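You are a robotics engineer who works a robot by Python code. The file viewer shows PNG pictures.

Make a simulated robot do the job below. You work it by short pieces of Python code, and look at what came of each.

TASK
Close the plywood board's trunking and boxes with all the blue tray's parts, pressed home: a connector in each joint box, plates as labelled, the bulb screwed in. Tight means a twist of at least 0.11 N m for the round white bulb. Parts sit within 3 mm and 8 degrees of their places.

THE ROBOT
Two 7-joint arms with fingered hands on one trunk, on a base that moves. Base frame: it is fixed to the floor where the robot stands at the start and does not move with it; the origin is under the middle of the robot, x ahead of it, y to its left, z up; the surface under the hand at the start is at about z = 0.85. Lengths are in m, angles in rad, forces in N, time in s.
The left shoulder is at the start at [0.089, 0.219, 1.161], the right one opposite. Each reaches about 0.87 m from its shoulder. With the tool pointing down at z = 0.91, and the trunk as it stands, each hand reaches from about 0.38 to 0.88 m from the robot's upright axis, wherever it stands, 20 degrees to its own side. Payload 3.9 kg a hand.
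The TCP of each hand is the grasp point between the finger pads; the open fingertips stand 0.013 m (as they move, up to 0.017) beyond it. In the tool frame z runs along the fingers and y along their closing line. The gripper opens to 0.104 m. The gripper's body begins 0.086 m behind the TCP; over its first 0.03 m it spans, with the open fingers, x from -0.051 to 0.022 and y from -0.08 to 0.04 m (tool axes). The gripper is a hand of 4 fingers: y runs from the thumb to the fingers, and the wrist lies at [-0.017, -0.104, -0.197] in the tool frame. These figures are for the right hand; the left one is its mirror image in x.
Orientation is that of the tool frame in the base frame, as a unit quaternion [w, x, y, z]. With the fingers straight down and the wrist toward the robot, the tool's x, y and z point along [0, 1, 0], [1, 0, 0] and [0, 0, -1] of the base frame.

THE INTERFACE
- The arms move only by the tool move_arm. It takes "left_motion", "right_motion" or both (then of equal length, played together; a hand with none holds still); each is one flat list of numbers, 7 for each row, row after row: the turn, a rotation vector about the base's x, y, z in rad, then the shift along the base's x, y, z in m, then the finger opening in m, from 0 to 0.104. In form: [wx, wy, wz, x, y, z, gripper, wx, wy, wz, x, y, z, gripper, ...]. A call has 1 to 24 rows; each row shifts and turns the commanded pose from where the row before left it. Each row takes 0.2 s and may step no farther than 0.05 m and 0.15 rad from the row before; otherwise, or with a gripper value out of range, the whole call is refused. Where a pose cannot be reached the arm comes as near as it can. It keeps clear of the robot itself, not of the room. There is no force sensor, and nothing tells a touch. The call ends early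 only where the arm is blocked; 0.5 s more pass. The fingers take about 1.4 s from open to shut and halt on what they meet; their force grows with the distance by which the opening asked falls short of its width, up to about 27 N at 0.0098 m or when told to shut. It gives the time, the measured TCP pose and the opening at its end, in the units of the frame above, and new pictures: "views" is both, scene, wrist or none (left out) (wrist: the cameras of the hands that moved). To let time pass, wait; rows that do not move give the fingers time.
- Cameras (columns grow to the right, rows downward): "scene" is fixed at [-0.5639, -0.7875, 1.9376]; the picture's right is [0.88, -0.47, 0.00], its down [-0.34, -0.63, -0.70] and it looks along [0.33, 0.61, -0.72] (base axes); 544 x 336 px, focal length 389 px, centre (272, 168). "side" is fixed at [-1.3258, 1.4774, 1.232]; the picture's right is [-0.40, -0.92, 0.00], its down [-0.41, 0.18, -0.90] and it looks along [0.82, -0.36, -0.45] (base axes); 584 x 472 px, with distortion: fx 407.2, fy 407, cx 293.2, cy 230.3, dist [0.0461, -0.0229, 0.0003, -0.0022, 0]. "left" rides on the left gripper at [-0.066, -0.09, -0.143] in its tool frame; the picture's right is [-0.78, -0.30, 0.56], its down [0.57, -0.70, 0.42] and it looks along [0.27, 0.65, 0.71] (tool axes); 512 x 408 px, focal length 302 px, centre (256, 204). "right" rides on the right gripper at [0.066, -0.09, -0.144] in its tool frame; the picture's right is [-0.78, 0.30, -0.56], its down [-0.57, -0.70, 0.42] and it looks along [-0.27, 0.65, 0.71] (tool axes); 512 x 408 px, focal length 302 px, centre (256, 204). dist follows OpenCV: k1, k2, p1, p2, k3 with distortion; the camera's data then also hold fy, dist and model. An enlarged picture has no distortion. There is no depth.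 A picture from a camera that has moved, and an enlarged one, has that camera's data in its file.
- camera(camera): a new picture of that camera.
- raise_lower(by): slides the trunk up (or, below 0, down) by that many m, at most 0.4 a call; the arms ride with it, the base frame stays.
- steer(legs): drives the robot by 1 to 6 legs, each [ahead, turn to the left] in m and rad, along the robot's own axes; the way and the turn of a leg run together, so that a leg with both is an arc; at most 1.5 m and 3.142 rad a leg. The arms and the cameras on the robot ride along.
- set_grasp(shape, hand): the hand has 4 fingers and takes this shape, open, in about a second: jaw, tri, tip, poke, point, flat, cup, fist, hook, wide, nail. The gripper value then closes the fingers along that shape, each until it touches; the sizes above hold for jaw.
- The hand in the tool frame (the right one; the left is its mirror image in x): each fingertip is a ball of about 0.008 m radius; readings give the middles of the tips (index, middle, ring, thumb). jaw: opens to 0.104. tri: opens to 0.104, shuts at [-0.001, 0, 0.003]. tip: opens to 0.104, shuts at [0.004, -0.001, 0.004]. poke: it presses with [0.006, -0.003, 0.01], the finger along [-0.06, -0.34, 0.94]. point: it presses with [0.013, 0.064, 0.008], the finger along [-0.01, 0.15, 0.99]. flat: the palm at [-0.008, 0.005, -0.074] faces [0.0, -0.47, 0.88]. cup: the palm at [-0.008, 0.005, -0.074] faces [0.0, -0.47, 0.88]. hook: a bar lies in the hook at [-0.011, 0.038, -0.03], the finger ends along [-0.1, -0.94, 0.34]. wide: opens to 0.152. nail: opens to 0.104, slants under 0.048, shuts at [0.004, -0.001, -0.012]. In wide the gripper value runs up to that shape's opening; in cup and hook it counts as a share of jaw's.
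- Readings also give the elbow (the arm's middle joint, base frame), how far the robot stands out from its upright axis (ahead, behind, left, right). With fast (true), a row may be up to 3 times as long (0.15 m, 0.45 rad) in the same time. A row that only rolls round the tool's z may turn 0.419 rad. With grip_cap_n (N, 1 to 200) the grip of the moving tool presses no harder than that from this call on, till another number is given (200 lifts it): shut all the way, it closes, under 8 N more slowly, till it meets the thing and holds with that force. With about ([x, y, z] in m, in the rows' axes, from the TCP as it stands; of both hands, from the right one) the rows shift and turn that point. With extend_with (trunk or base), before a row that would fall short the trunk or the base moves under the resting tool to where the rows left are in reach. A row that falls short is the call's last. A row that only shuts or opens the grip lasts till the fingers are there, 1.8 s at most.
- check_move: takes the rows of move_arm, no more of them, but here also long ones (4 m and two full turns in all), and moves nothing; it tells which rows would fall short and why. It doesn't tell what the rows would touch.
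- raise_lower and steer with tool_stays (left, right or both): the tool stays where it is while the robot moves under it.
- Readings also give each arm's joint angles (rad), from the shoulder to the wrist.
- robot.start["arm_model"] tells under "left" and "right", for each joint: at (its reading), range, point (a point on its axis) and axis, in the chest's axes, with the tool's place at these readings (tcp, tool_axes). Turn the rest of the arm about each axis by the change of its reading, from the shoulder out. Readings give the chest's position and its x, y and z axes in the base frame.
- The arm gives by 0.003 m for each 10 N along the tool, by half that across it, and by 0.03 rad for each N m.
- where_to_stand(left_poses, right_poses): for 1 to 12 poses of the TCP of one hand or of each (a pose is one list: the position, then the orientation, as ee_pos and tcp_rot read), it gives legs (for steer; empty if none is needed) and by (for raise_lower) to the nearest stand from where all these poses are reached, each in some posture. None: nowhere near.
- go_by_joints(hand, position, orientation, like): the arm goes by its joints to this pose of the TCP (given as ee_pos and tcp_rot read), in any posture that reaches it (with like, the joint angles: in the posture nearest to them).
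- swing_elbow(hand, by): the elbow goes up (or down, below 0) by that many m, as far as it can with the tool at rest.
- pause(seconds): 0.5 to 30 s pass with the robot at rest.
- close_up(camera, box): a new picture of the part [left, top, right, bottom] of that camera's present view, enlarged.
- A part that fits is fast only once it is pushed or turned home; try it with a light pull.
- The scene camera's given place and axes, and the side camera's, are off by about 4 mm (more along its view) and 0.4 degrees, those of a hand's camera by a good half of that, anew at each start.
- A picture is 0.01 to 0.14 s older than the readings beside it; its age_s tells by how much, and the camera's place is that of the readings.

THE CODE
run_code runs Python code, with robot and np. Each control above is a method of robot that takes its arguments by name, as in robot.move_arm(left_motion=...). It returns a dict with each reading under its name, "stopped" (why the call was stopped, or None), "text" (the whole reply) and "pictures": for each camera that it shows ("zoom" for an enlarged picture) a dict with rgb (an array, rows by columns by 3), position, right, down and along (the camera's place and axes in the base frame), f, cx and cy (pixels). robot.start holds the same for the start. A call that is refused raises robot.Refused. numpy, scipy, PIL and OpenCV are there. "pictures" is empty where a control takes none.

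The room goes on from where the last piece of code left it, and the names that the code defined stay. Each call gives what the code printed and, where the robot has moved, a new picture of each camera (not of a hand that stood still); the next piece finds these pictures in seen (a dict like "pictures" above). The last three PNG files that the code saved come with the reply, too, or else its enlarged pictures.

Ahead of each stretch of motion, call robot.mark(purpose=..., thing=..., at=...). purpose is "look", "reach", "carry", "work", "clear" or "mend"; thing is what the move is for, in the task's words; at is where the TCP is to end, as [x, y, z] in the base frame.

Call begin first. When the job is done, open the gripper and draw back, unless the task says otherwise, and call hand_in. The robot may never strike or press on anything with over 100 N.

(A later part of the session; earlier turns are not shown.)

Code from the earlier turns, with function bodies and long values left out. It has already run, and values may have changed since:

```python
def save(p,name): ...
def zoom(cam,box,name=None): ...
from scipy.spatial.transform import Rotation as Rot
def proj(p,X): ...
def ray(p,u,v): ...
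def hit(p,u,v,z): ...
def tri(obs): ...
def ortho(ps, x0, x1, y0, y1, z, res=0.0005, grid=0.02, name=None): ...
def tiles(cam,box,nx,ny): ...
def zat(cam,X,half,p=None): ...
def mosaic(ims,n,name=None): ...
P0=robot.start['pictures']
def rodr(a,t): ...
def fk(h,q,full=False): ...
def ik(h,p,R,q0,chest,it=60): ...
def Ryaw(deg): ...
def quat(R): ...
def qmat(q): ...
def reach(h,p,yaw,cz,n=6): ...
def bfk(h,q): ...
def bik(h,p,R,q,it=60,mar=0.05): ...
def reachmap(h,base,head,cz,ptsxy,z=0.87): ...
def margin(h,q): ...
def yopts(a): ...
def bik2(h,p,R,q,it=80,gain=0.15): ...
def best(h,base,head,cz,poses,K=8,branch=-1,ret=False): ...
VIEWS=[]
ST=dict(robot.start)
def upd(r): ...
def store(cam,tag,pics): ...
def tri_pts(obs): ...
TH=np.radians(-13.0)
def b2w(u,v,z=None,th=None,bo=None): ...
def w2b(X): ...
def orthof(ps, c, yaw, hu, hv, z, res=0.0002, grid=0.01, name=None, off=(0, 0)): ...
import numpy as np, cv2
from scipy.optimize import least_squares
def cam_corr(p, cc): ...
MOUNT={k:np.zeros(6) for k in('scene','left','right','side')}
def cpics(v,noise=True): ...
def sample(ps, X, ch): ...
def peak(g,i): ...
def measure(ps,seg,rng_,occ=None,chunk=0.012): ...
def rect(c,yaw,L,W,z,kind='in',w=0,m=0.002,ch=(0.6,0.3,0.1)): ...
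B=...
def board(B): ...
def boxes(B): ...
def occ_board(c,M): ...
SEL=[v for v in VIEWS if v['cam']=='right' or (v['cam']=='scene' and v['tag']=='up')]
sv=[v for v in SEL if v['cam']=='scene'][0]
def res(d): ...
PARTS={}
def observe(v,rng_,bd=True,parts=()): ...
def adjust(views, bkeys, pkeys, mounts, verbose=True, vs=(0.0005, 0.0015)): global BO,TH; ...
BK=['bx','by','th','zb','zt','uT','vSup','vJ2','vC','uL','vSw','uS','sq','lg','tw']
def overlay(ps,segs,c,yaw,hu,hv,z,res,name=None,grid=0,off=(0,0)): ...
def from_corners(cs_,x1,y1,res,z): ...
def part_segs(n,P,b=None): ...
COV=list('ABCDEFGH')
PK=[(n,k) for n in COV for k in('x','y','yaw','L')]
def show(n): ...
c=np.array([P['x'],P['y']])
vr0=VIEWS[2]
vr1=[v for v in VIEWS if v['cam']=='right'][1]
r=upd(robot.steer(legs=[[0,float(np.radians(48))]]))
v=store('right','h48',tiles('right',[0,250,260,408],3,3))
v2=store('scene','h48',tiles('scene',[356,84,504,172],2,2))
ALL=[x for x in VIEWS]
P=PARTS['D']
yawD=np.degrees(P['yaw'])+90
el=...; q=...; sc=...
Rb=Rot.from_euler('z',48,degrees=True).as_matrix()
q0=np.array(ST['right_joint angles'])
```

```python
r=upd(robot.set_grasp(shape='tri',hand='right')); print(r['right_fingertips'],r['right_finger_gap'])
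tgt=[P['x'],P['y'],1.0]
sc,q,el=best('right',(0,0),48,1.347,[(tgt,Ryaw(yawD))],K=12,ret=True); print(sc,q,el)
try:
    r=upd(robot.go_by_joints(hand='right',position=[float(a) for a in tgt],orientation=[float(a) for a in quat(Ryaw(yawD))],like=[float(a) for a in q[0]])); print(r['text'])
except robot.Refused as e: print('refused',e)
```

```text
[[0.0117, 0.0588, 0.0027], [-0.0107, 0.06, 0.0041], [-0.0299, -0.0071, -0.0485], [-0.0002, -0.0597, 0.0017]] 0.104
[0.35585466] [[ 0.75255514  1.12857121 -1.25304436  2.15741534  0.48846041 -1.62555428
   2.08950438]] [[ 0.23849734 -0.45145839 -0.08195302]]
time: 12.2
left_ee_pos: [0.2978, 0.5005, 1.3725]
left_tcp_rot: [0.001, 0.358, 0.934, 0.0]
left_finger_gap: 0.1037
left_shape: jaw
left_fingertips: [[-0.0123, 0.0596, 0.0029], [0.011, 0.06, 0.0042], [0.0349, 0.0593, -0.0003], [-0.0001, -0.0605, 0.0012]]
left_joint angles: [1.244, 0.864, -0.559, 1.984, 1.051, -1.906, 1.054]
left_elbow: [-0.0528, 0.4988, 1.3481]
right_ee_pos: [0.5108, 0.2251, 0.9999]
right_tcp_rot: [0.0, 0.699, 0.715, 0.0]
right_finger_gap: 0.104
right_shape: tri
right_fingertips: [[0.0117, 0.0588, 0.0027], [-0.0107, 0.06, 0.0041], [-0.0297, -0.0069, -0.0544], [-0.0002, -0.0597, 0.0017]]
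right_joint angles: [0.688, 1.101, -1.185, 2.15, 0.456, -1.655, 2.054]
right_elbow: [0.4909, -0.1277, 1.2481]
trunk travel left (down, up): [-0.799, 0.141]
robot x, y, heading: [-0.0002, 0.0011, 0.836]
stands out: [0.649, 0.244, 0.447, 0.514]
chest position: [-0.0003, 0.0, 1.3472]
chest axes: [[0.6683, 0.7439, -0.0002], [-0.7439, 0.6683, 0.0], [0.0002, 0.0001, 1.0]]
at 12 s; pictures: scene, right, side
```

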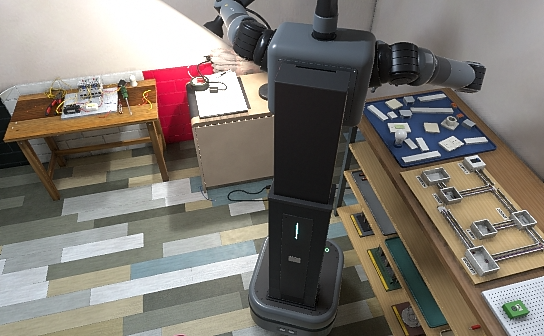

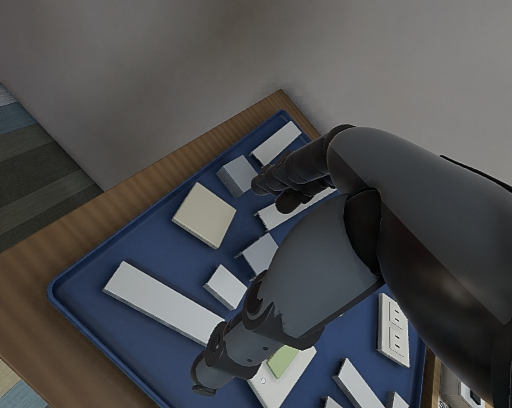

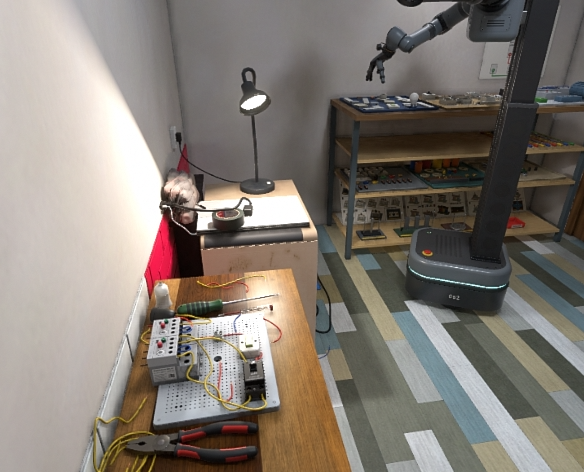

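```python
lib3=r'''
def rows_for(way,step=0.04,rstep=0.125,smooth=True,nmin=1):
    # way: list of (pos,R,grip); returns absolute poses per row, with rounded corners and eased ends
    Ps=[CMD['p']]+[np.array(w[0],float) for w in way];Rs=[CMD['R']]+[w[1] for w in way];Gs=[CMD['g']]+[w[2] for w in way]
    ds=[max(np.linalg.norm(Ps[i+1]-Ps[i])/step,Rot.from_matrix(Rs[i+1]@Rs[i].T).magnitude()/rstep,abs(Gs[i+1]-Gs[i])/0.02,1e-3) for i in range(len(way))]
    T=np.r_[0,np.cumsum(ds)]; n=max(nmin,int(np.ceil(T[-1]+(1 if T[-1]>2 else 0)-1e-6)))
    w=np.ones(n)
    if n>=3: w[0]=0.6;w[-1]=0.45
    ts=np.cumsum(w)/w.sum()*T[-1]
    def at(t):
        t=np.clip(t,0,T[-1]);i=min(np.searchsorted(T,t,side='right')-1,len(way)-1);f=(t-T[i])/(T[i+1]-T[i])
        return Ps[i]+(Ps[i+1]-Ps[i])*f,Rot.from_rotvec(Rot.from_matrix(Rs[i+1]@Rs[i].T).as_rotvec()*f).as_matrix()@Rs[i],Gs[i]+(Gs[i+1]-Gs[i])*f
    out=[]
    for t in ts:
        p,R,g=at(t)
        if smooth:
            h=min(0.7,t,T[-1]-t); p=np.mean([at(t+a*h)[0] for a in(-1,-.5,0,.5,1)],0)
        out.append((p,R,g))
    return out
def flat(rows):
    p,R=CMD['p'],CMD['R'];o=[]
    for p1,R1,g in rows:
        o+=list(Rot.from_matrix(R1@R.T).as_rotvec())+list(p1-p)+[g];p,R=p1,R1
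    return [float(a) for a in o]
LOG=[]
def state(tag=''):
    p=np.array(ST['right_ee_pos']);R=qmat(ST['right_tcp_rot'])
    e=(p-CMD['p'])*1e3; a=Rot.from_matrix(R@CMD['R'].T).as_rotvec()*1e3
    LOG.append((tag,CMD['p'].copy(),CMD['R'].copy(),p,R,ST['right_finger_gap']))
    print(tag,'t=%.1f'%ST['time'],'tcp',np.round(p*1e3,1),'err mm',np.round(e,1),'mrad',np.round(a,0),'gap %.1f'%(ST['right_finger_gap']*1e3),'cz %.3f'%ST['chest position'][2],'q',np.round(ST['right_joint angles'],2),'STOP '+str(ST['stopped']) if ST['stopped'] else '')
def play(rows,tag='',**kw):
    for i in range(0,len(rows),24):
        part=rows[i:i+24]
        r=upd(robot.move_arm(right_motion=flat(part),**kw))
        CMD['p'],CMD['R'],CMD['g']=part[-1]
        if r['stopped'] or 'short' in r['text']: print(r['text']); state(tag); raise RuntimeError('stopped')
    state(tag); return r
def check(rows):
    t=''
    if len(rows)>24: rows=rows[:-1][::2][-23:]+[rows[-1]]
    return robot.check_move(right_motion=flat(rows))['text']
def go(way,tag='',chk=True,**kw):
    rk={k:kw.pop(k) for k in('step','rstep','smooth','nmin') if k in kw}
    rows=rows_for(way,**rk)
    if chk:
        t=check(rows)
        if 'short' in t: print(t); raise RuntimeError('would fall short')
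    return play(rows,tag,**kw)
def tips():
    p=np.array(ST['right_ee_pos']);R=qmat(ST['right_tcp_rot']); return p+np.array(ST['right_fingertips'])@R.T
def shot(tag,Xs=None,box=None,n=(3,3),cam='right'):
    p=robot.camera(camera=cam)['pictures'][cam]
    if box is None:
        uv=proj(p,np.array(Xs)); H,W=p['rgb'].shape[:2]
        box=[max(0,uv[:,0].min()-12),max(0,uv[:,1].min()-12),min(W,uv[:,0].max()+12),min(H,uv[:,1].max()+12)]
        n=(max(1,int(np.ceil((box[2]-box[0])/110))),max(1,int(np.ceil((box[3]-box[1])/90))))
    l,t,r,b=box;out=[p];w=(r-l)/n[0];h=(b-t)/n[1];H,W=p['rgb'].shape[:2]
    for i in range(n[0]):
        for j in range(n[1]):
            out.append(zoom(cam,[int(max(0,l+i*w-14)),int(max(0,t+j*h-12)),int(min(W,l+(i+1)*w+14)),int(min(H,t+(j+1)*h+12))]))
    return store(cam,tag,out)
def corners(P,z=None):
    z=z or (B['zc'] if P['z']==0.865 else P['z']); return [s[i] for s in rect((P['x'],P['y']),P['yaw'],P['L'],P['W'],z,m=0) for i in(0,1)]
def blank(): pass
'''
exec(lib3)
CMD=dict(p=np.array(tgt),R=Ryaw(yawD),g=0.104)
v=shot('D hi',box=[90,100,440,408],n=(3,3)); v['skip']=['D_'+str(9)]
for rg in (0.003,0.001):
    observe(v,rg,bd=False,parts=list('ADEFB'))
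    sd=adjust(VIEWS,BK+['zf','zc'],PK,['scene','right','left'],verbose=rg==0.001)
show('D')
gp=np.array([P['x'],P['y'],B['zf']+0.013])
go([(gp+[0,0,0.03],Ryaw(yawD),0.042)],'pre')
print(ST['right_fingertips'])
```

```text
scene start 72 med 0.04 mm [ 0. -0. -0.  0.  0. -0.]
left start 69 med 0.03 mm [ 0.1 -0.   0.2 -0.2 -0.4 -0.1]
right start 55 med 0.03 mm [ 0.   0.  -0.5 -0.1 -0.6  1.2]
scene up 169 med 0.03 mm [-0. -0. -0.  0. -0. -0.]
left up 63 med 0.02 mm [-0.1  0.  -0.2 -0.3  0.3 -0.4]
right up 61 med 0.03 mm [ 0.1  0.1  0.5  0.4  1.5 -2.1]
right h48 48 med 0.05 mm [-0.   0.1  0.1 -0.2  0.2  0.2]
scene h48 65 med 0.03 mm [-0.  0.  0. -0. -0.  0.]
right D hi 46 med 0.05 mm [-0.1 -0.2 -0.1 -0.  -1.1  0.8]
bx=418.8(1.1) by=-290.1(1.0) th=-232.5(1.4) zb=889.2(1.5) zt=877.1(1.5) uT=177.4(0.2) vSup=120.0(20.0) vJ2=-155.4(0.2) vC=-256.8(0.3) uL=26.0(0.2) vSw=97.3(0.2) uS=-52.0(0.2) sq=53.1(0.1) lg=81.2(0.2) tw=19.6(0.0) zf=853.8(1.4) zc=863.7(1.4)
scene [-1.6 -1.   2.   3.5  0.8 -3.2] [2.1 1.5 1.7 0.5 1.1 1. ]
right [ 0.7  1.6  0.8  0.1  0.4 -0. ] [1.2 1.1 1.2 1.5 1.2 1.2]
left [-1.   0.3 -0.7 -2.9 -0.5 -4. ] [1.2 1.3 1.2 1.7 1.6 1.6]
D {'x': 510.8, 'y': 226.7, 'yaw': -88.4, 'L': 112.1, 'W': 27.7, 'z': 865.0}
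pre t=13.7 tcp [512.1 226.9 898.2] err mm [1.3 0.2 1.4] mrad [ 0.  0. -2.] gap 45.6 cz 1.346 q [ 0.63  0.97 -1.33  1.91  0.3  -1.48  2.12] 
[[0.0096, 0.0301, 0.0033], [-0.0117, 0.0292, 0.0039], [-0.0297, -0.0069, -0.0544], [-0.0004, -0.0323, 0.0029]]
at 14 s; pictures: scene, right, side, 130_zoom.png, 131_zoom.png, 132_zoom.png
```

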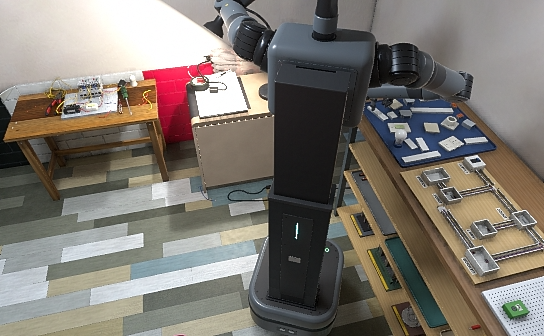

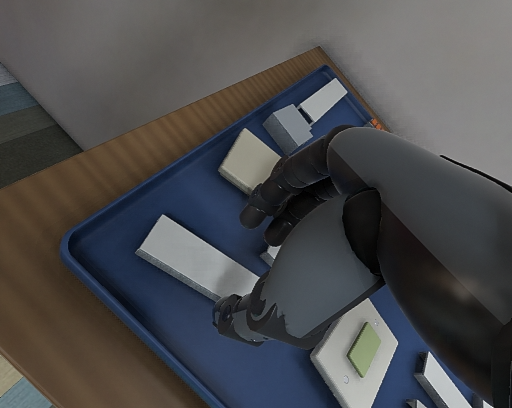

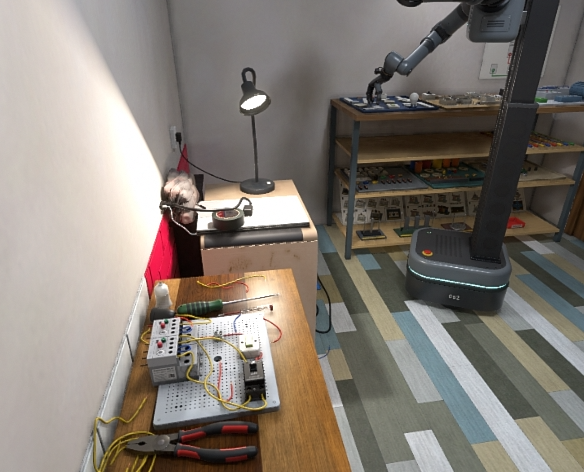

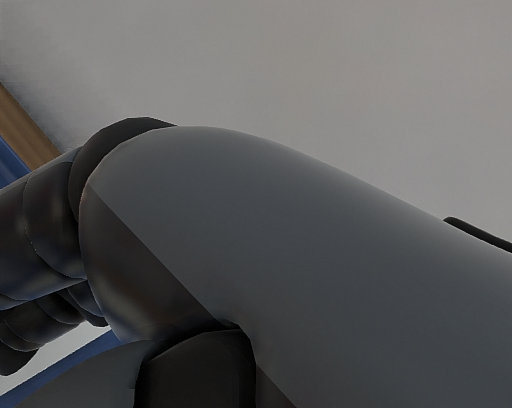

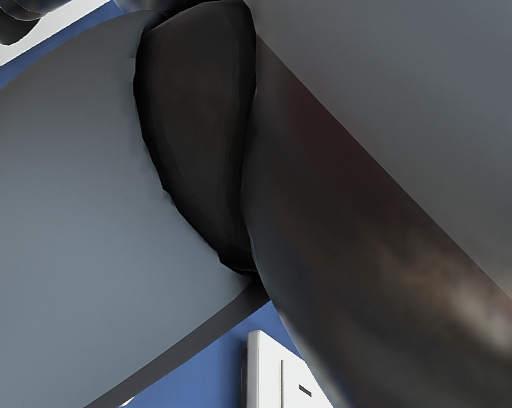

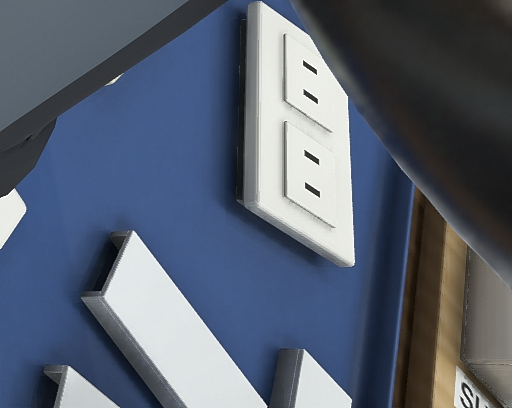

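```python
r=robot.camera(camera='right'); print(r.keys(), r['text'])
v=shot('D pre',box=[120,90,512,408],n=(3,3))
for rg in (0.003,0.001):
    observe(v,rg,bd=False,parts=list('ADF'))
    sd=adjust(VIEWS,BK+['zf','zc'],PK,['scene','right','left'],verbose=rg==0.001)
show('D')
def draw(p,pts=(),segs=(),balls=(),name=None,up=2):
    im=cv2.resize(p['rgb'],None,fx=up,fy=up,interpolation=cv2.INTER_CUBIC)
    f=lambda X:tuple(int(round((a*up-.5)*16)) for a in proj(p,X))
    for s in segs: cv2.line(im,f(s[0]),f(s[1]),(255,0,0),1,cv2.LINE_AA,4)
    for X in pts: cv2.circle(im,f(X),32,(0,255,0),1,cv2.LINE_AA,4)
    for X,r in balls: cv2.circle(im,f(X),int(16*up*p['f']*r/((X-p['position'])@p['along'])),(255,255,0),1,cv2.LINE_AA,4)
    if name: save(im,name)
    return im
def czoom(box,v=None,cam='right'):
    p=zoom(cam,box); return cam_corr(p,[MOUNT[cam],v.get('d',np.zeros(6)) if v else np.zeros(6)])
z=czoom([120,180,340,355],v)
draw(z,segs=list(part_segs('D',P).values())[:4],balls=[(t,0.008) for t in tips()],name='a.png');
```

```text
dict_keys(['stopped', 'text', 'taken', 'pictures']) taken
scene start 72 med 0.04 mm [ 0. -0. -0.  0.  0. -0.]
left start 69 med 0.03 mm [ 0.1 -0.   0.2 -0.1 -0.4 -0.1]
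right start 55 med 0.03 mm [ 0.1  0.  -0.5  0.  -0.5  1.2]
scene up 169 med 0.03 mm [-0. -0. -0.  0. -0. -0.]
left up 63 med 0.02 mm [-0.1  0.  -0.2 -0.2  0.3 -0.4]
right up 61 med 0.04 mm [ 0.2  0.1  0.5  0.5  1.6 -2.1]
right h48 48 med 0.05 mm [-0.   0.1  0.1 -0.1  0.3  0. ]
scene h48 65 med 0.03 mm [-0.  0.  0. -0. -0.  0.]
right D hi 46 med 0.05 mm [ 0.  -0.2 -0.1  0.2 -0.9  0.7]
right D pre 26 med 0.03 mm [-0.2  0.   0.  -0.7 -0.4  0.2]
bx=418.7(1.1) by=-290.2(1.0) th=-232.7(1.3) zb=889.2(1.4) zt=877.1(1.4) uT=177.4(0.2) vSup=120.0(20.0) vJ2=-155.4(0.2) vC=-256.8(0.2) uL=26.0(0.2) vSw=97.3(0.2) uS=-52.0(0.2) sq=53.1(0.1) lg=81.1(0.2) tw=19.6(0.0) zf=853.8(1.4) zc=863.8(1.4)
scene [-1.8 -1.   2.2  3.5  0.9 -3.1] [2.  1.5 1.7 0.5 1.1 1. ]
right [ 0.7  1.6  0.8 -0.3  0.3  0.1] [1.2 1.1 1.2 1.4 1.1 1.1]
left [-0.9  0.3 -0.7 -2.8 -0.5 -3.8] [1.2 1.3 1.2 1.7 1.6 1.6]
D {'x': 510.8, 'y': 226.5, 'yaw': -88.4, 'L': 112.1, 'W': 27.7, 'z': 865.0}
at 14 s; pictures: a.png
```

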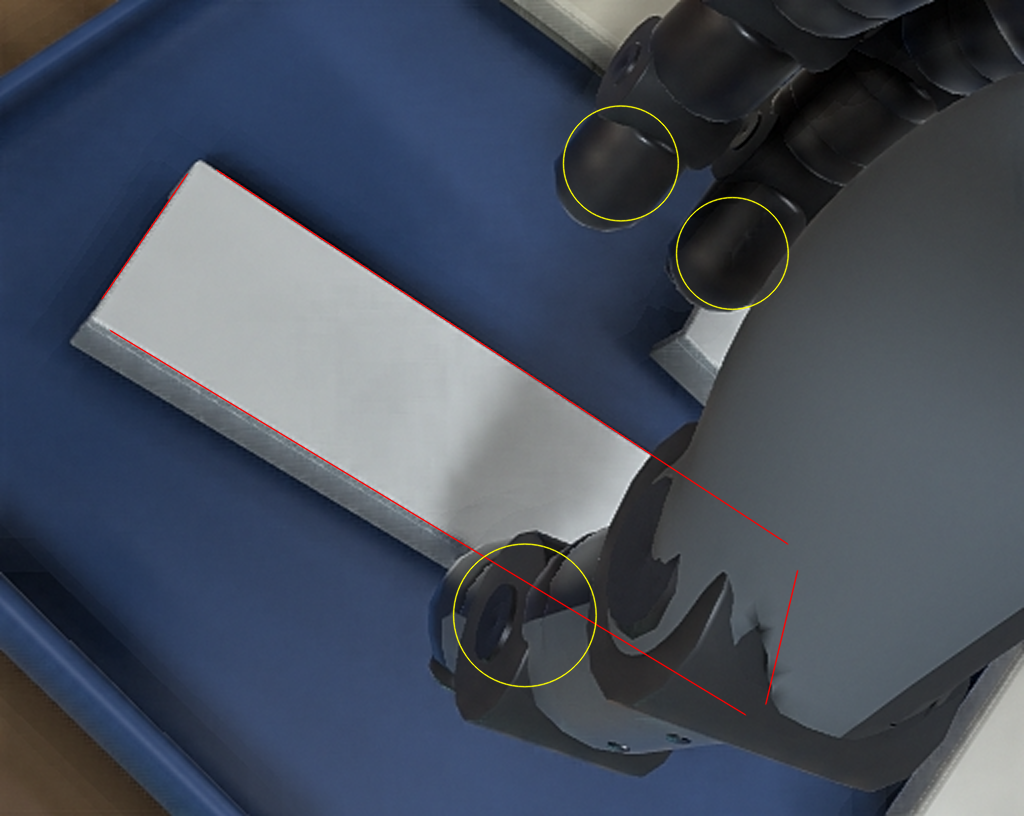

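```python
gp=np.array([P['x']+0.0003,P['y']+0.001,B['zf']+0.0125])
rows=rows_for([(gp,Ryaw(yawD),0.042)],step=0.014)
rows+=[(gp,Ryaw(yawD),0.018)]
play(rows,'grip')
print(ST['right_fingertips'])
v=shot('D grip',box=[120,90,512,408],n=(3,3))
z=czoom([120,180,340,355],None)
draw(z,segs=list(part_segs('D',P).values())[:4],balls=[(t,0.008) for t in tips()],name='a.png');
```

```text
grip t=15.5 tcp [509.6 227.1 866.4] err mm [-1.5 -0.4  0.1] mrad [-1. -1. -2.] gap 27.1 cz 1.346 q [ 0.6   0.92 -1.35  1.82  0.26 -1.44  2.14] 
[[0.0095, 0.0203, 0.0048], [-0.0105, 0.0195, 0.0028], [-0.0301, -0.0073, -0.0564], [0.0003, -0.0194, 0.0026]]
at 15 s; pictures: scene, right, side, a.png
```

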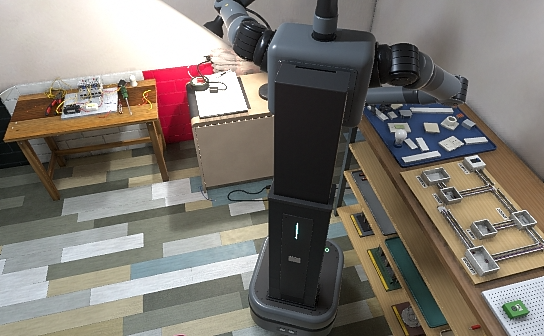

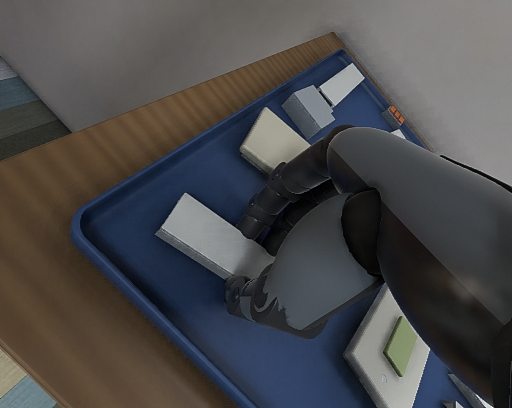

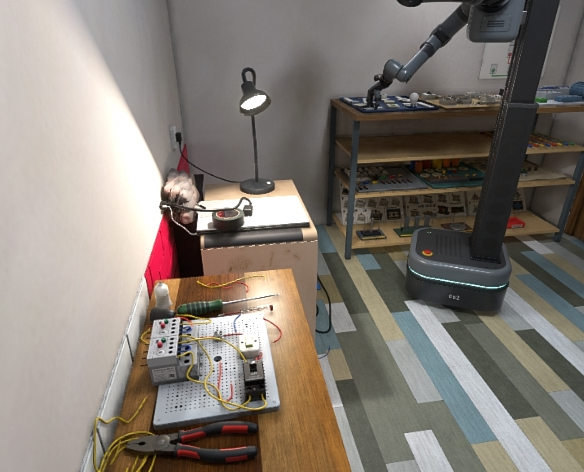

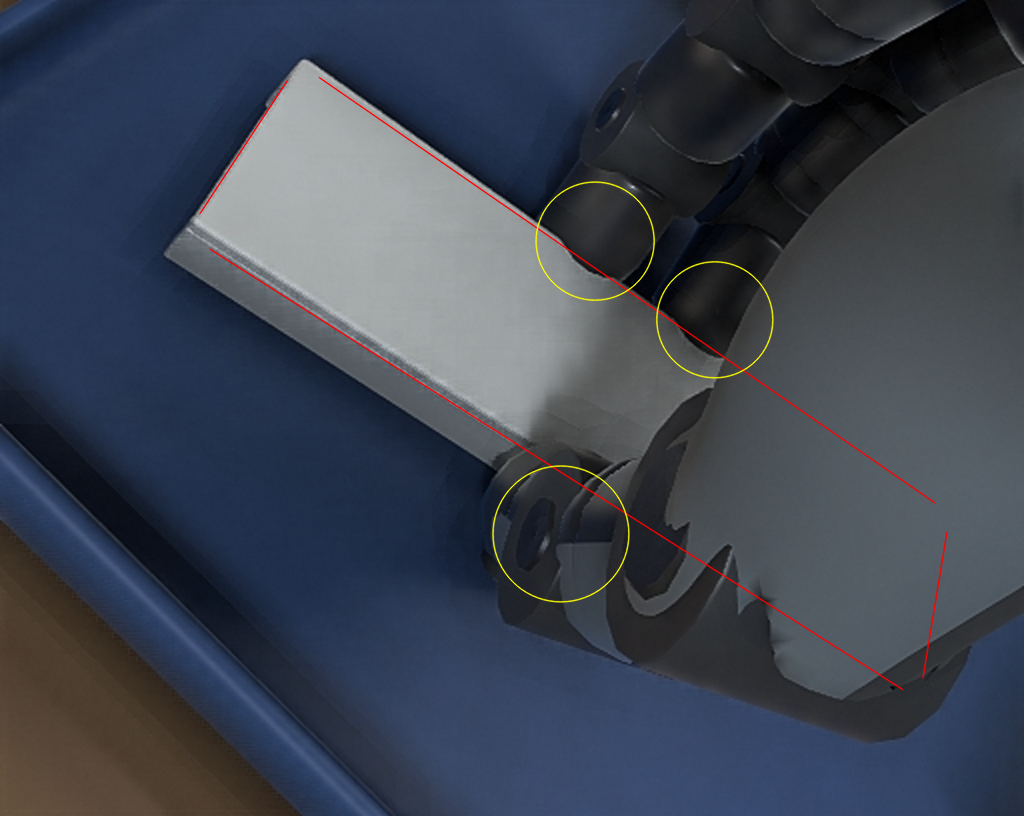

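```python
lib4=r'''
def tool_of(v):
    # true tool pose of a view: the reading, with the view's own noise taken out
    p=v['pics'][0]; a=cam_corr(p,[MOUNT['right']]); b=cam_corr(p,[MOUNT['right'],v.get('d',np.zeros(6))])
    return cam2tool(b)
def camA(p): return np.c_[p['right'],p['down'],p['along']]
def cam2tool(c):
    # c: corrected camera; uses the nominal mount and the fitted mount error
    n=cam_corr(NOMC,[MOUNT['right']]); R=camA(c)@camA(n).T
    return c['position']-R@n['position'],R
def cover_model(L,W=0.0277,h=0.010,x0=0.018):
    ch=(0.6,0.3,0.1); a=np.array
    return [(a([x0,W/2,0]),a([L/2-.002,W/2,0]),'any',0,a([0,-1.,0]),ch),(a([x0,-W/2,0]),a([L/2-.002,-W/2,0]),'in',0,a([0,1.,0]),ch),
            (a([L/2,-W/2+.003,0]),a([L/2,W/2-.003,0]),'any',0,a([-1.,0,0]),ch),(a([x0,-W/2,h]),a([L/2-.002,-W/2,h]),'any',0,a([0,1.,0]),ch)]
def placed(model,p,R): return [(p+R@s[0],p+R@s[1],s[2],s[3],R@s[4],s[5]) for s in model]
def fit_held(v,model,Hp,HR,sig=(0.003,0.003,0.0005,0.02,0.01,0.05),rngs=(0.0025,0.001,0.0006),chunk=0.007,verbose=True):
    # Hp,HR: the part's pose in the tool frame (prior); returns the fitted one
    ps=cpics(v);tp,tR=tool_of(v);x=np.zeros(6);A=camA(ps[0]);c=ps[0]['position']
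    pose=lambda x:(Hp+x[:3],Rot.from_rotvec(x[3:]).as_matrix()@HR)
    def segs(x): p,R=pose(x); return placed(model,tp+tR@p,tR@R)
    for rg in rngs:
        O=[(i,)+o for i,s in enumerate(segs(x)) for o in measure(ps,s,rg,None,chunk)]
        D=np.array([A@o[1] for o in O]);I=[o[0] for o in O];dist=np.array([np.linalg.norm(o[5]-c) for o in O])
        def f(x,raw=False):
            S=segs(x);N=np.cross(np.array([S[i][0] for i in I])-c,np.array([S[i][1] for i in I])-c);N/=np.linalg.norm(N,axis=1)[:,None]
            r=(D*N).sum(1)*dist
            if raw: return r
            return np.r_[np.sign(r)*np.sqrt(2*np.log1p(0.5*(r/max(0.0001,rg/8))**2)),x/np.array(sig)]
        s=least_squares(f,x,x_scale=0.001);x=s.x
    r=f(x,True);p,R=pose(x)
    if verbose: print('held: pos',np.round(p*1e3,2),'rot deg',np.round(np.degrees(Rot.from_matrix(R).as_rotvec()),2),'n',np.bincount(I),'med %.2f'%(np.median(np.abs(r))*1e3),'sd',np.round(np.sqrt(np.diag(np.linalg.inv(s.jac.T@s.jac)))*1e3,1))
    return p,R
'''
exec(lib4)
# nominal mount of the right camera in the tool frame, from the stored views
rv=[x for x in VIEWS if x['cam']=='right']
mp=np.array([x['R'].T@(x['pics'][0]['position']-x['tcp']) for x in rv]); mR=Rot.from_matrix([x['R'].T@camA(x['pics'][0]) for x in rv])
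print(np.round(mp*1e3,1)); print(np.round((mR*mR.mean().inv()).as_rotvec()*1e3,1))
observe(v,0.002,bd=False,parts=list('AF')); sd=adjust(VIEWS,BK+['zf','zc'],PK,['scene','right','left'],verbose=False); print(len(v['obs']),v['d']*1e3)
```

```text
[[  67.6  -88.1 -142.8]
 [  67.8  -88.4 -143.5]
 [  66.5  -89.3 -142.8]
 [  67.9  -89.2 -141.8]
 [  66.   -91.1 -141.2]
 [  67.8  -89.  -142.2]]
[[ 3.6 -0.3  0.7]
 [ 1.1  1.9  1.8]
 [ 0.3  0.2  0.3]
 [-0.5 -2.  -1.9]
 [-3.2 -0.5 -1. ]
 [-1.3  0.7  0.1]]
9 [0.185018   0.01905035 0.00093068 0.05139042 0.45151965 0.04986483]
at 15 s; pictures: none, as the robot has not moved
```

```python
Am=mR.mean().as_matrix(); print(np.round(Am.T,4))
NOMC=dict(position=np.array([0.066,-0.09,-0.1435]),right=Am[:,0],down=Am[:,1],along=Am[:,2])
cm=[(np.array(tgt),Ryaw(yawD)),(LOG[0][1],LOG[0][2]),(LOG[1][1],LOG[1][2])]
for x,(cp,cR) in zip(rv[3:],cm):
    tp,tR=tool_of(x)
    print(x['tag'],'cam-derived - cmd',np.round((tp-cp)*1e3,1),np.round(Rot.from_matrix(tR@cR.T).as_rotvec()*1e3,1),' reading - cmd',np.round((x['tcp']-cp)*1e3,1),np.round(Rot.from_matrix(x['R']@cR.T).as_rotvec()*1e3,1))
print([np.round(p['position']*1e3,1) for p in v['pics'][:3]], np.round(seen['right']['position']*1e3,1))
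tp,tR=tool_of(v)
# part frame for covers: like the tool frame, origin at the middle of the top face
Hp=tR.T@(np.array([P['x'],P['y'],B['zc']])-tp); HR=tR.T@Ryaw(yawD); print(Hp*1e3)
mod=cover_model(P['L'])
Hp1,HR1=fit_held(v,mod,Hp,HR,sig=(0.003,0.003,0.0002,0.002,0.002,0.05))
Hp2,HR2=fit_held(v,mod,Hp,HR,sig=(0.003,0.003,0.003,0.03,0.03,0.05))
z=czoom([140,180,280,292],v)
draw(z,segs=placed(mod,tp+tR@Hp1,tR@HR1),name='a.png');
```

```text
[[-0.7756  0.2963 -0.5573]
 [-0.5725 -0.7022  0.4234]
 [-0.2659  0.6474  0.7142]]
D hi cam-derived - cmd [ 0.4  0.7 -1.6] [-0.7 -0.3 -3.2]  reading - cmd [-0.6 -1.5 -0.1] [ 0.   0.  -5.1]
D pre cam-derived - cmd [ 0.5  0.5 -0.8] [-0.1 -2.4 -1.6]  reading - cmd [1.3 0.2 1.4] [ 0.   0.  -2.3]
D grip cam-derived - cmd [-0.3  1.3 -1. ] [-0.9 -3.  -2.6]  reading - cmd [-1.5 -0.4  0.1] [-1.4 -1.4 -2.3]
[array([ 418.7,  292.8, 1008.4]), array([ 418.7,  292.8, 1008.4]), array([ 418.7,  292.8, 1008.4])] [ 418.7  292.8 1008.4]
[-2.20276666 -0.02599238  1.60209099]
held: pos [-2.35  0.96  1.81] rot deg [0.24 0.01 0.69] n [5 5 3 5] med 0.04 sd [0.1 0.2 0.2 1.9 2.  3.3]
held: pos [-2.44  1.03  1.92] rot deg [ 0.4  -0.61  1.05] n [5 5 2 5] med 0.01 sd [ 0.1  0.4  0.6  5.6 13.4  7.7]
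at 15 s; pictures: a.png
```

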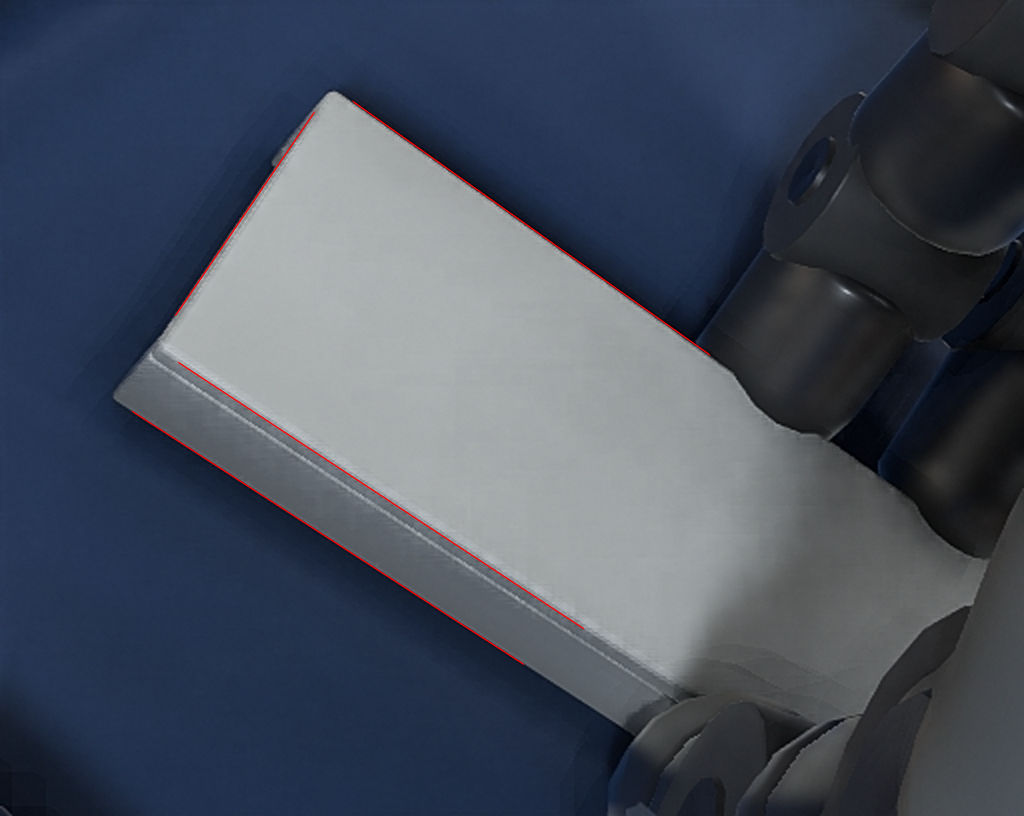

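```python
HELD=dict(p=Hp1,R=HR1,model=mod)
def tool_for(Tp,TR):
    R=TR@HELD['R'].T; return Tp-R@HELD['p'],R
def slot(n):
    g=0.0135;h=0.028
    e={'F':((B['uT'],g),(B['uT'],g+0.078)),'D':((B['uT'],-g),(B['uT'],B['vJ2']+h)),'G':((B['uT'],B['vJ2']-h),(B['uT'],B['vC']+g)),'B':((B['uT']-g,B['vC']),(B['uS']+h,B['vC'])),
        'H':((B['uS'],B['vC']+.042+.160),(B['uS'],B['vC']+.042)),'A':((B['uT']-g,0),(h,0)),'E':((0,h),(0,B['vSw']-h)),'C':((B['uT']-h,B['vJ2']),(B['uL']+h,B['vJ2']))}[n]
    m=np.mean(e,0); along_v=e[0][0]==e[1][0]
    return b2w(m[0],m[1],B['zt']+0.002),np.degrees(TH)+(0 if along_v else 90),np.linalg.norm(np.subtract(*e))
Tp,Ty,gl=slot('D'); print(Tp,Ty,gl)
p,R=tool_for(Tp+[0,0,0.026],Ryaw(Ty)); g=CMD['g']
robot.mark(purpose='carry',thing='trunking cover (112 mm)',at=[float(a) for a in p-[0,0,0.026]])
go([(CMD['p']+[0,0,0.03],CMD['R'],g),(np.array([0.56,0.15,0.945]),CMD['R'],g),(np.array([p[0],p[1]+0.04,0.945]),R,g),(p,R,g)],'hover')
```

```text
[ 0.575144   -0.39960242  0.87904329] -13.32951471953685 0.11392185399729086
hover t=21.2 tcp [ 574.4 -398.8  906.6] err mm [-0.3 -1.7 -0.2] mrad [-2. -1. -3.] gap 23.8 cz 1.347 q [-0.89  0.37  0.7   1.82  0.6  -0.75  0.4 ]
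at 21 s; pictures: scene, right, side
```

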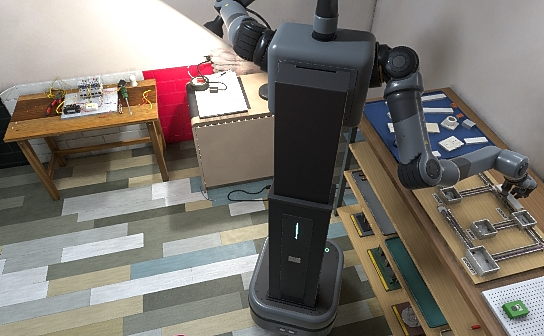

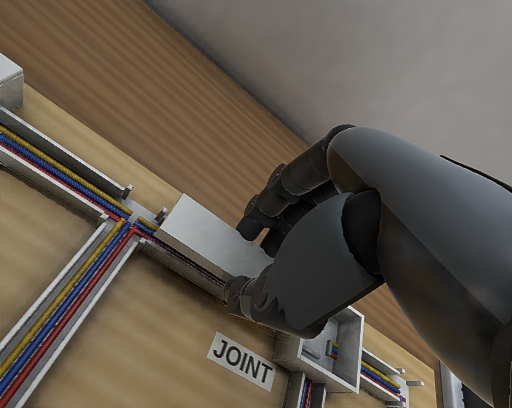

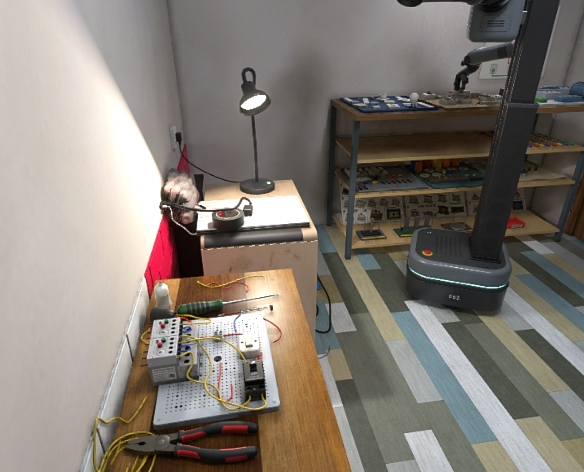

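```python
v=shot('D hover',box=[0,110,440,408],n=(4,3)); v['skip']=['tD']
for rg in (0.003,0.001):
    observe(v,rg,bd=True)
    sd=adjust(VIEWS,BK+['zf','zc'],PK,['scene','right','left'],verbose=rg==0.001)
from collections import Counter
print(Counter(o[0] for o in v['obs']))
def offset(v,Tp,Ty,Hp,HR):
    tp,tR=tool_of(v); p=tp+tR@Hp; R=tR@HR; TR=Ryaw(Ty)
    d=p-Tp; a=Rot.from_matrix(R@TR.T).as_rotvec(); F=np.c_[TR[:,0],TR[:,1],[0,0,1]]
    print('part - seat (x along, y across, up) mm',np.round(F.T@d*1e3,2),'turn deg',np.round(np.degrees(F.T@a),2),' tool-cmd',np.round((tp-CMD['p'])*1e3,1),np.round(Rot.from_matrix(tR@CMD['R'].T).as_rotvec()*1e3,1))
    return p,R
Hp,HR=fit_held(v,mod,HELD['p'],HELD['R'],sig=(0.001,0.001,0.0005,0.02,0.02,0.02))
Tp,Ty,gl=slot('D'); offset(v,Tp,Ty,Hp,HR)
tp,tR=tool_of(v)
z=czoom([80,160,260,304],v)
draw(z,segs=placed(mod,tp+tR@Hp,tR@HR)+list(board(B).values())[20:],name='a.png')
orthof(cpics(v),b2w(B['uT'],0),TH,0.03,0.04,B['zt']+0.003,0.0001,0.005,'b.png');
```

```text
scene start 72 med 0.05 mm [ 0. -0. -0.  0.  0. -0.]
left start 69 med 0.02 mm [ 0.1 -0.   0.2 -0.2 -0.4 -0.1]
right start 55 med 0.03 mm [ 0.1  0.  -0.6  0.1 -0.4  1.1]
scene up 169 med 0.03 mm [-0. -0. -0.  0.  0. -0.]
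left up 63 med 0.02 mm [-0.1  0.  -0.2 -0.3  0.3 -0.4]
right up 61 med 0.03 mm [ 0.2  0.1  0.4  0.6  1.6 -2.2]
right h48 48 med 0.05 mm [-0.1  0.1  0.1  0.   0.2  0.1]
scene h48 65 med 0.03 mm [-0.  0.  0. -0. -0.  0.]
right D hi 46 med 0.05 mm [ 0.  -0.2 -0.1  0.2 -0.9  0.6]
right D pre 26 med 0.04 mm [-0.1 -0.  -0.  -0.7 -0.4  0.2]
right D grip 9 med 0.01 mm [ 0.3  0.  -0.   0.   0.6 -0. ]
right D hover 18 med 0.02 mm [-0.4  0.1  0.2 -0.3 -0.6  0.2]
bx=418.6(1.0) by=-290.2(0.9) th=-232.3(1.1) zb=889.4(1.4) zt=877.2(1.4) uT=177.4(0.2) vSup=120.0(20.0) vJ2=-155.4(0.1) vC=-256.7(0.2) uL=26.1(0.2) vSw=97.3(0.2) uS=-52.0(0.2) sq=53.1(0.1) lg=81.1(0.2) tw=19.6(0.0) zf=853.8(1.4) zc=863.8(1.4)
scene [-1.6 -1.   2.   3.4  0.7 -3.3] [1.7 1.4 1.5 0.5 1.  0.8]
right [ 0.6  1.8  0.7 -0.   0.3 -0.1] [1.1 1.  1.2 1.2 1.  0.9]
left [-0.9  0.3 -0.8 -3.  -0.5 -4.1] [1.2 1.2 1.2 1.7 1.5 1.5]
Counter({'tF0': 3, 'tA1': 3, 'J21': 2, 'J23': 2, 'tF1': 2, 'tG0': 2, 'tG1': 2, 'tA0': 2})
held: pos [-1.82 -0.19  1.92] rot deg [ 2.14 -0.52  1.16] n [4 5 2 5] med 0.02 sd [ 0.1  0.2  0.4  5.1 10.1  6.2]
part - seat (x along, y across, up) mm [ 0.12  0.04 24.69] turn deg [ 1.76 -0.53 -0.67]  tool-cmd [ 0.9 -0.7 -1. ] [-0.5 -2.3 -3. ]
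at 21 s; pictures: a.png, b.png
```

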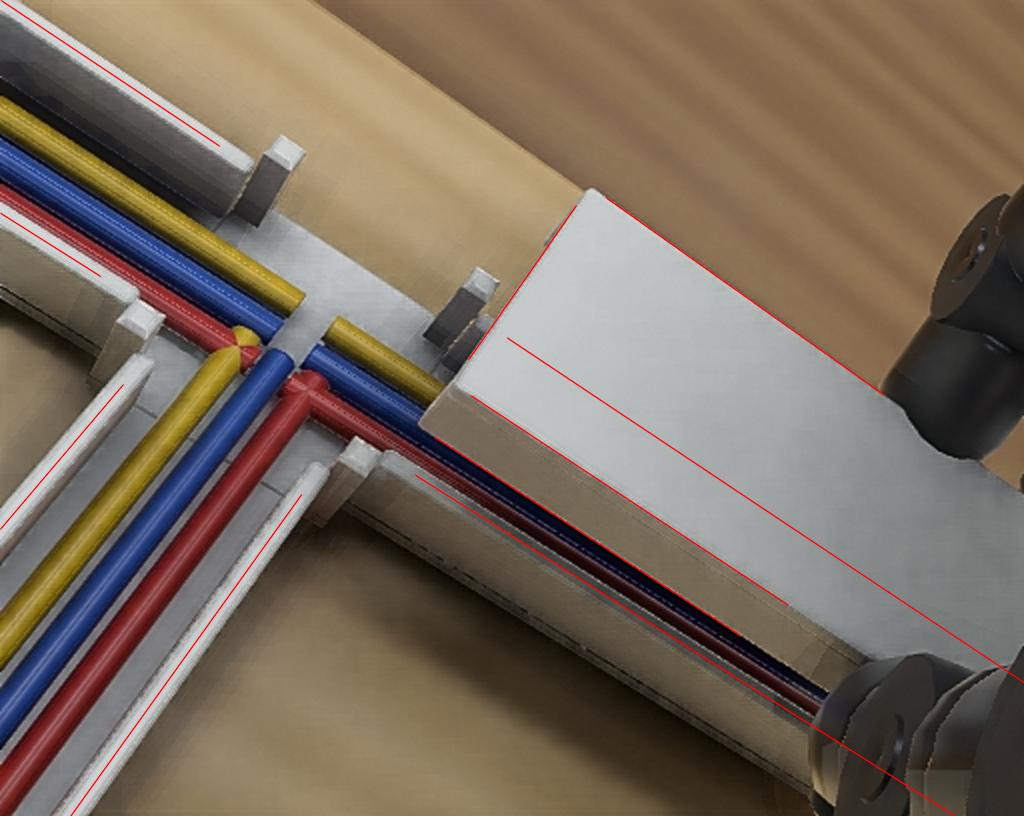

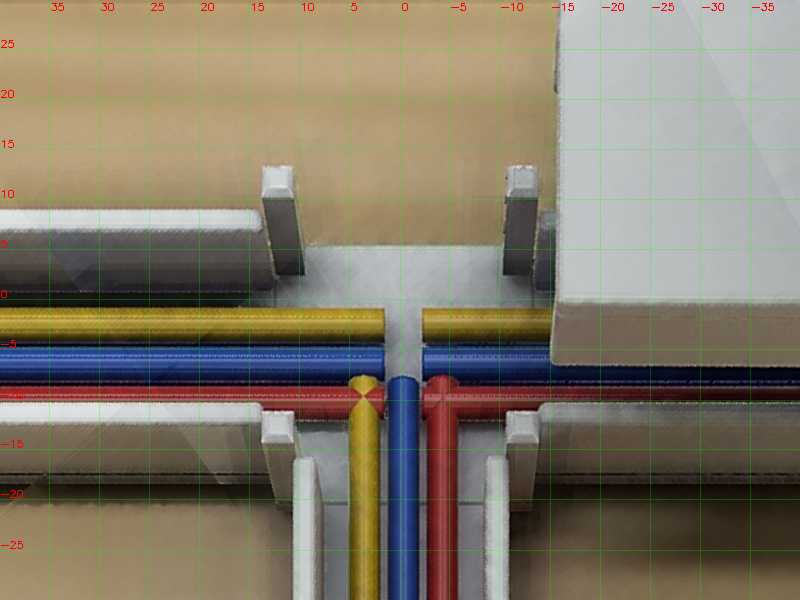

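```python
Hp,HR=fit_held(v,mod,HELD['p'],HELD['R'],sig=(0.001,0.001,0.0003,0.02,0.003,0.02))
offset(v,Tp,Ty,Hp,HR)
def aim(v,Tp,TR,Hp,HR):
    tp,tR=tool_of(v); R=TR@HR.T; p=Tp-R@Hp
    return CMD['p']+(p-tp), R@tR.T@CMD['R']
p,R=aim(v,Tp,Ryaw(Ty),Hp,HR)
go([(p+[0,0,0.022],R,g),(p+[0,0,0.010],R,g)],'low',step=0.007)
v=shot('D low',box=[0,110,440,408],n=(4,3)); v['skip']=['tD']
def locate(v,parts=(),bd=True):
    for rg in (0.003,0.001):
        observe(v,rg,bd=bd,parts=parts)
        adjust([v],[],[],[],verbose=False)
    print('located with',len(v['obs']),'edges, view noise',np.round(v['d']*1e3,1))
locate(v)
Hp,HR=fit_held(v,mod,Hp,HR,sig=(0.001,0.001,0.0003,0.02,0.003,0.02))
offset(v,Tp,Ty,Hp,HR)
tp,tR=tool_of(v)
z=czoom([100,160,280,304],v)
draw(z,segs=placed(mod,tp+tR@Hp,tR@HR),name='a.png')
save(zat('scene',b2w(B['uT'],-0.11,0.88),20,P0['scene']),'b.png')
```

```text
held: pos [-1.95 -0.12  1.98] rot deg [ 2.29 -0.02  0.8 ] n [5 5 2 5] med 0.02 sd [0.1 0.2 0.2 4.5 2.9 3.4]
part - seat (x along, y across, up) mm [-1.000e-02  1.100e-01  2.464e+01] turn deg [ 1.91 -0.03 -0.3 ]  tool-cmd [ 0.9 -0.7 -1. ] [-0.5 -2.3 -3. ]
low t=22.4 tcp [ 575.3 -397.2  892.9] err mm [ 0.8 -0.2  0.7] mrad [-2.  5. -0.] gap 23.4 cz 1.347 q [-0.87  0.34  0.68  1.79  0.57 -0.69  0.39] 
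located with 19 edges, view noise [ 0.5 -0.6  0.7  0.9  0.8  0.5]
held: pos [-1.94 -0.07  1.89] rot deg [2.19 0.02 1.28] n [5 5 3 5] med 0.01 sd [0.1 0.2 0.2 4.5 2.9 3.2]
part - seat (x along, y across, up) mm [ 0.81  0.4  10.53] turn deg [ 0.12  0.03 -0.32]  tool-cmd [ 1.5  0.  -0.6] [ 0.1  1.4 -0.2]
at 22 s; pictures: scene, right, side, a.png, b.png
```

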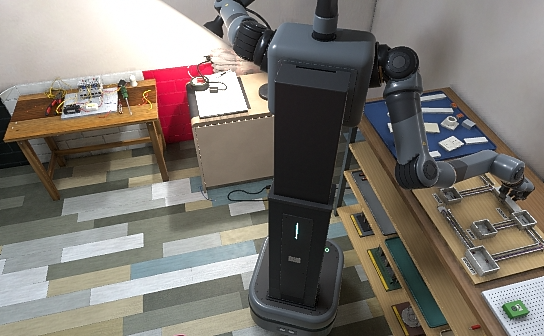

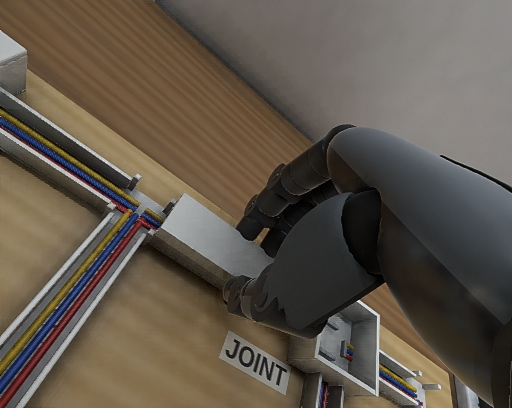

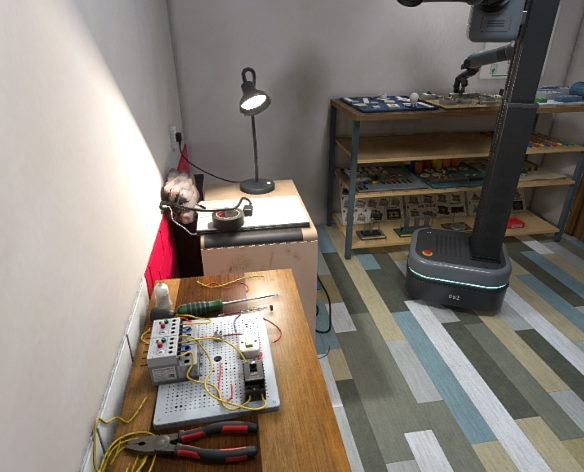

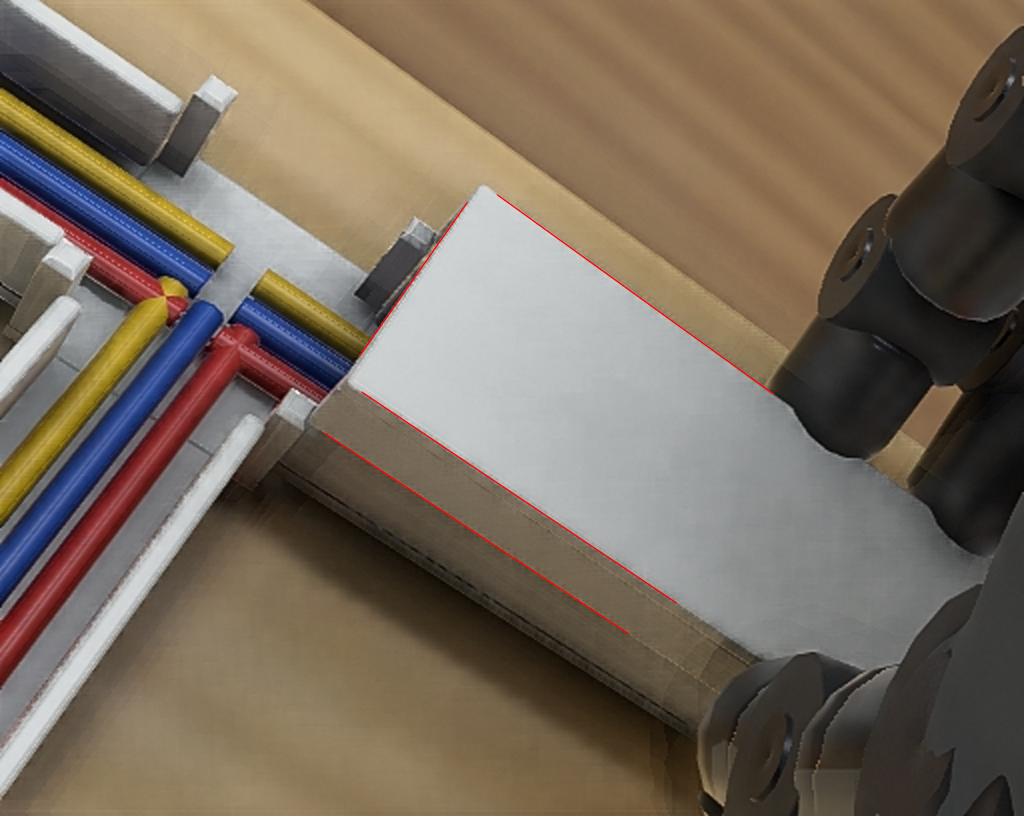

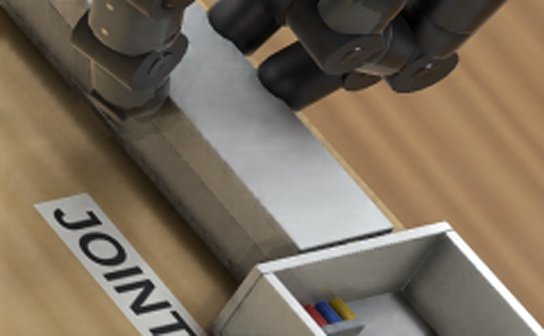

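```python
p,R=aim(v,Tp,Ryaw(Ty),Hp,HR)
robot.mark(purpose='work',thing='trunking cover (112 mm)',at=[float(a) for a in p])
go([(p+[0,0,0.0095],R,g),(p+[0,0,-0.003],R,g)],'in',step=0.004,smooth=False)
v=shot('D in',box=[0,110,440,408],n=(4,3)); v['skip']=['tD']
locate(v)
Hp3,HR3=fit_held(v,mod,Hp,HR,sig=(0.001,0.001,0.002,0.04,0.02,0.02))
offset(v,Tp,Ty,Hp3,HR3)
tp,tR=tool_of(v)
z=czoom([100,160,280,304],v)
draw(z,segs=placed(mod,tp+tR@Hp3,tR@HR3),name='a.png')
save(zat('scene',b2w(B['uT'],-0.11,0.88),20,P0['scene']),'b.png')
```

```text
in t=23.6 tcp [ 573.8 -398.3  882.6] err mm [-0.1 -0.6  3.9] mrad [-4. -3. -0.] gap 23.4 cz 1.347 q [-0.86  0.34  0.67  1.76  0.56 -0.66  0.37] 
located with 20 edges, view noise [ 0.9 -0.6  1.5  1.4  0.8  0.7]
held: pos [-1.86 -0.02  0.68] rot deg [ 3.16 -0.39  1.46] n [5 5 3 5] med 0.01 sd [ 0.1  0.3  0.6  5.4 11.   6.6]
part - seat (x along, y across, up) mm [-0.36 -0.46  2.18] turn deg [ 0.5  -0.51 -0.13]  tool-cmd [ 0.9 -0.3  3.4] [-3.4 -6.   0.9]
at 24 s; pictures: scene, right, side, a.png, b.png
```

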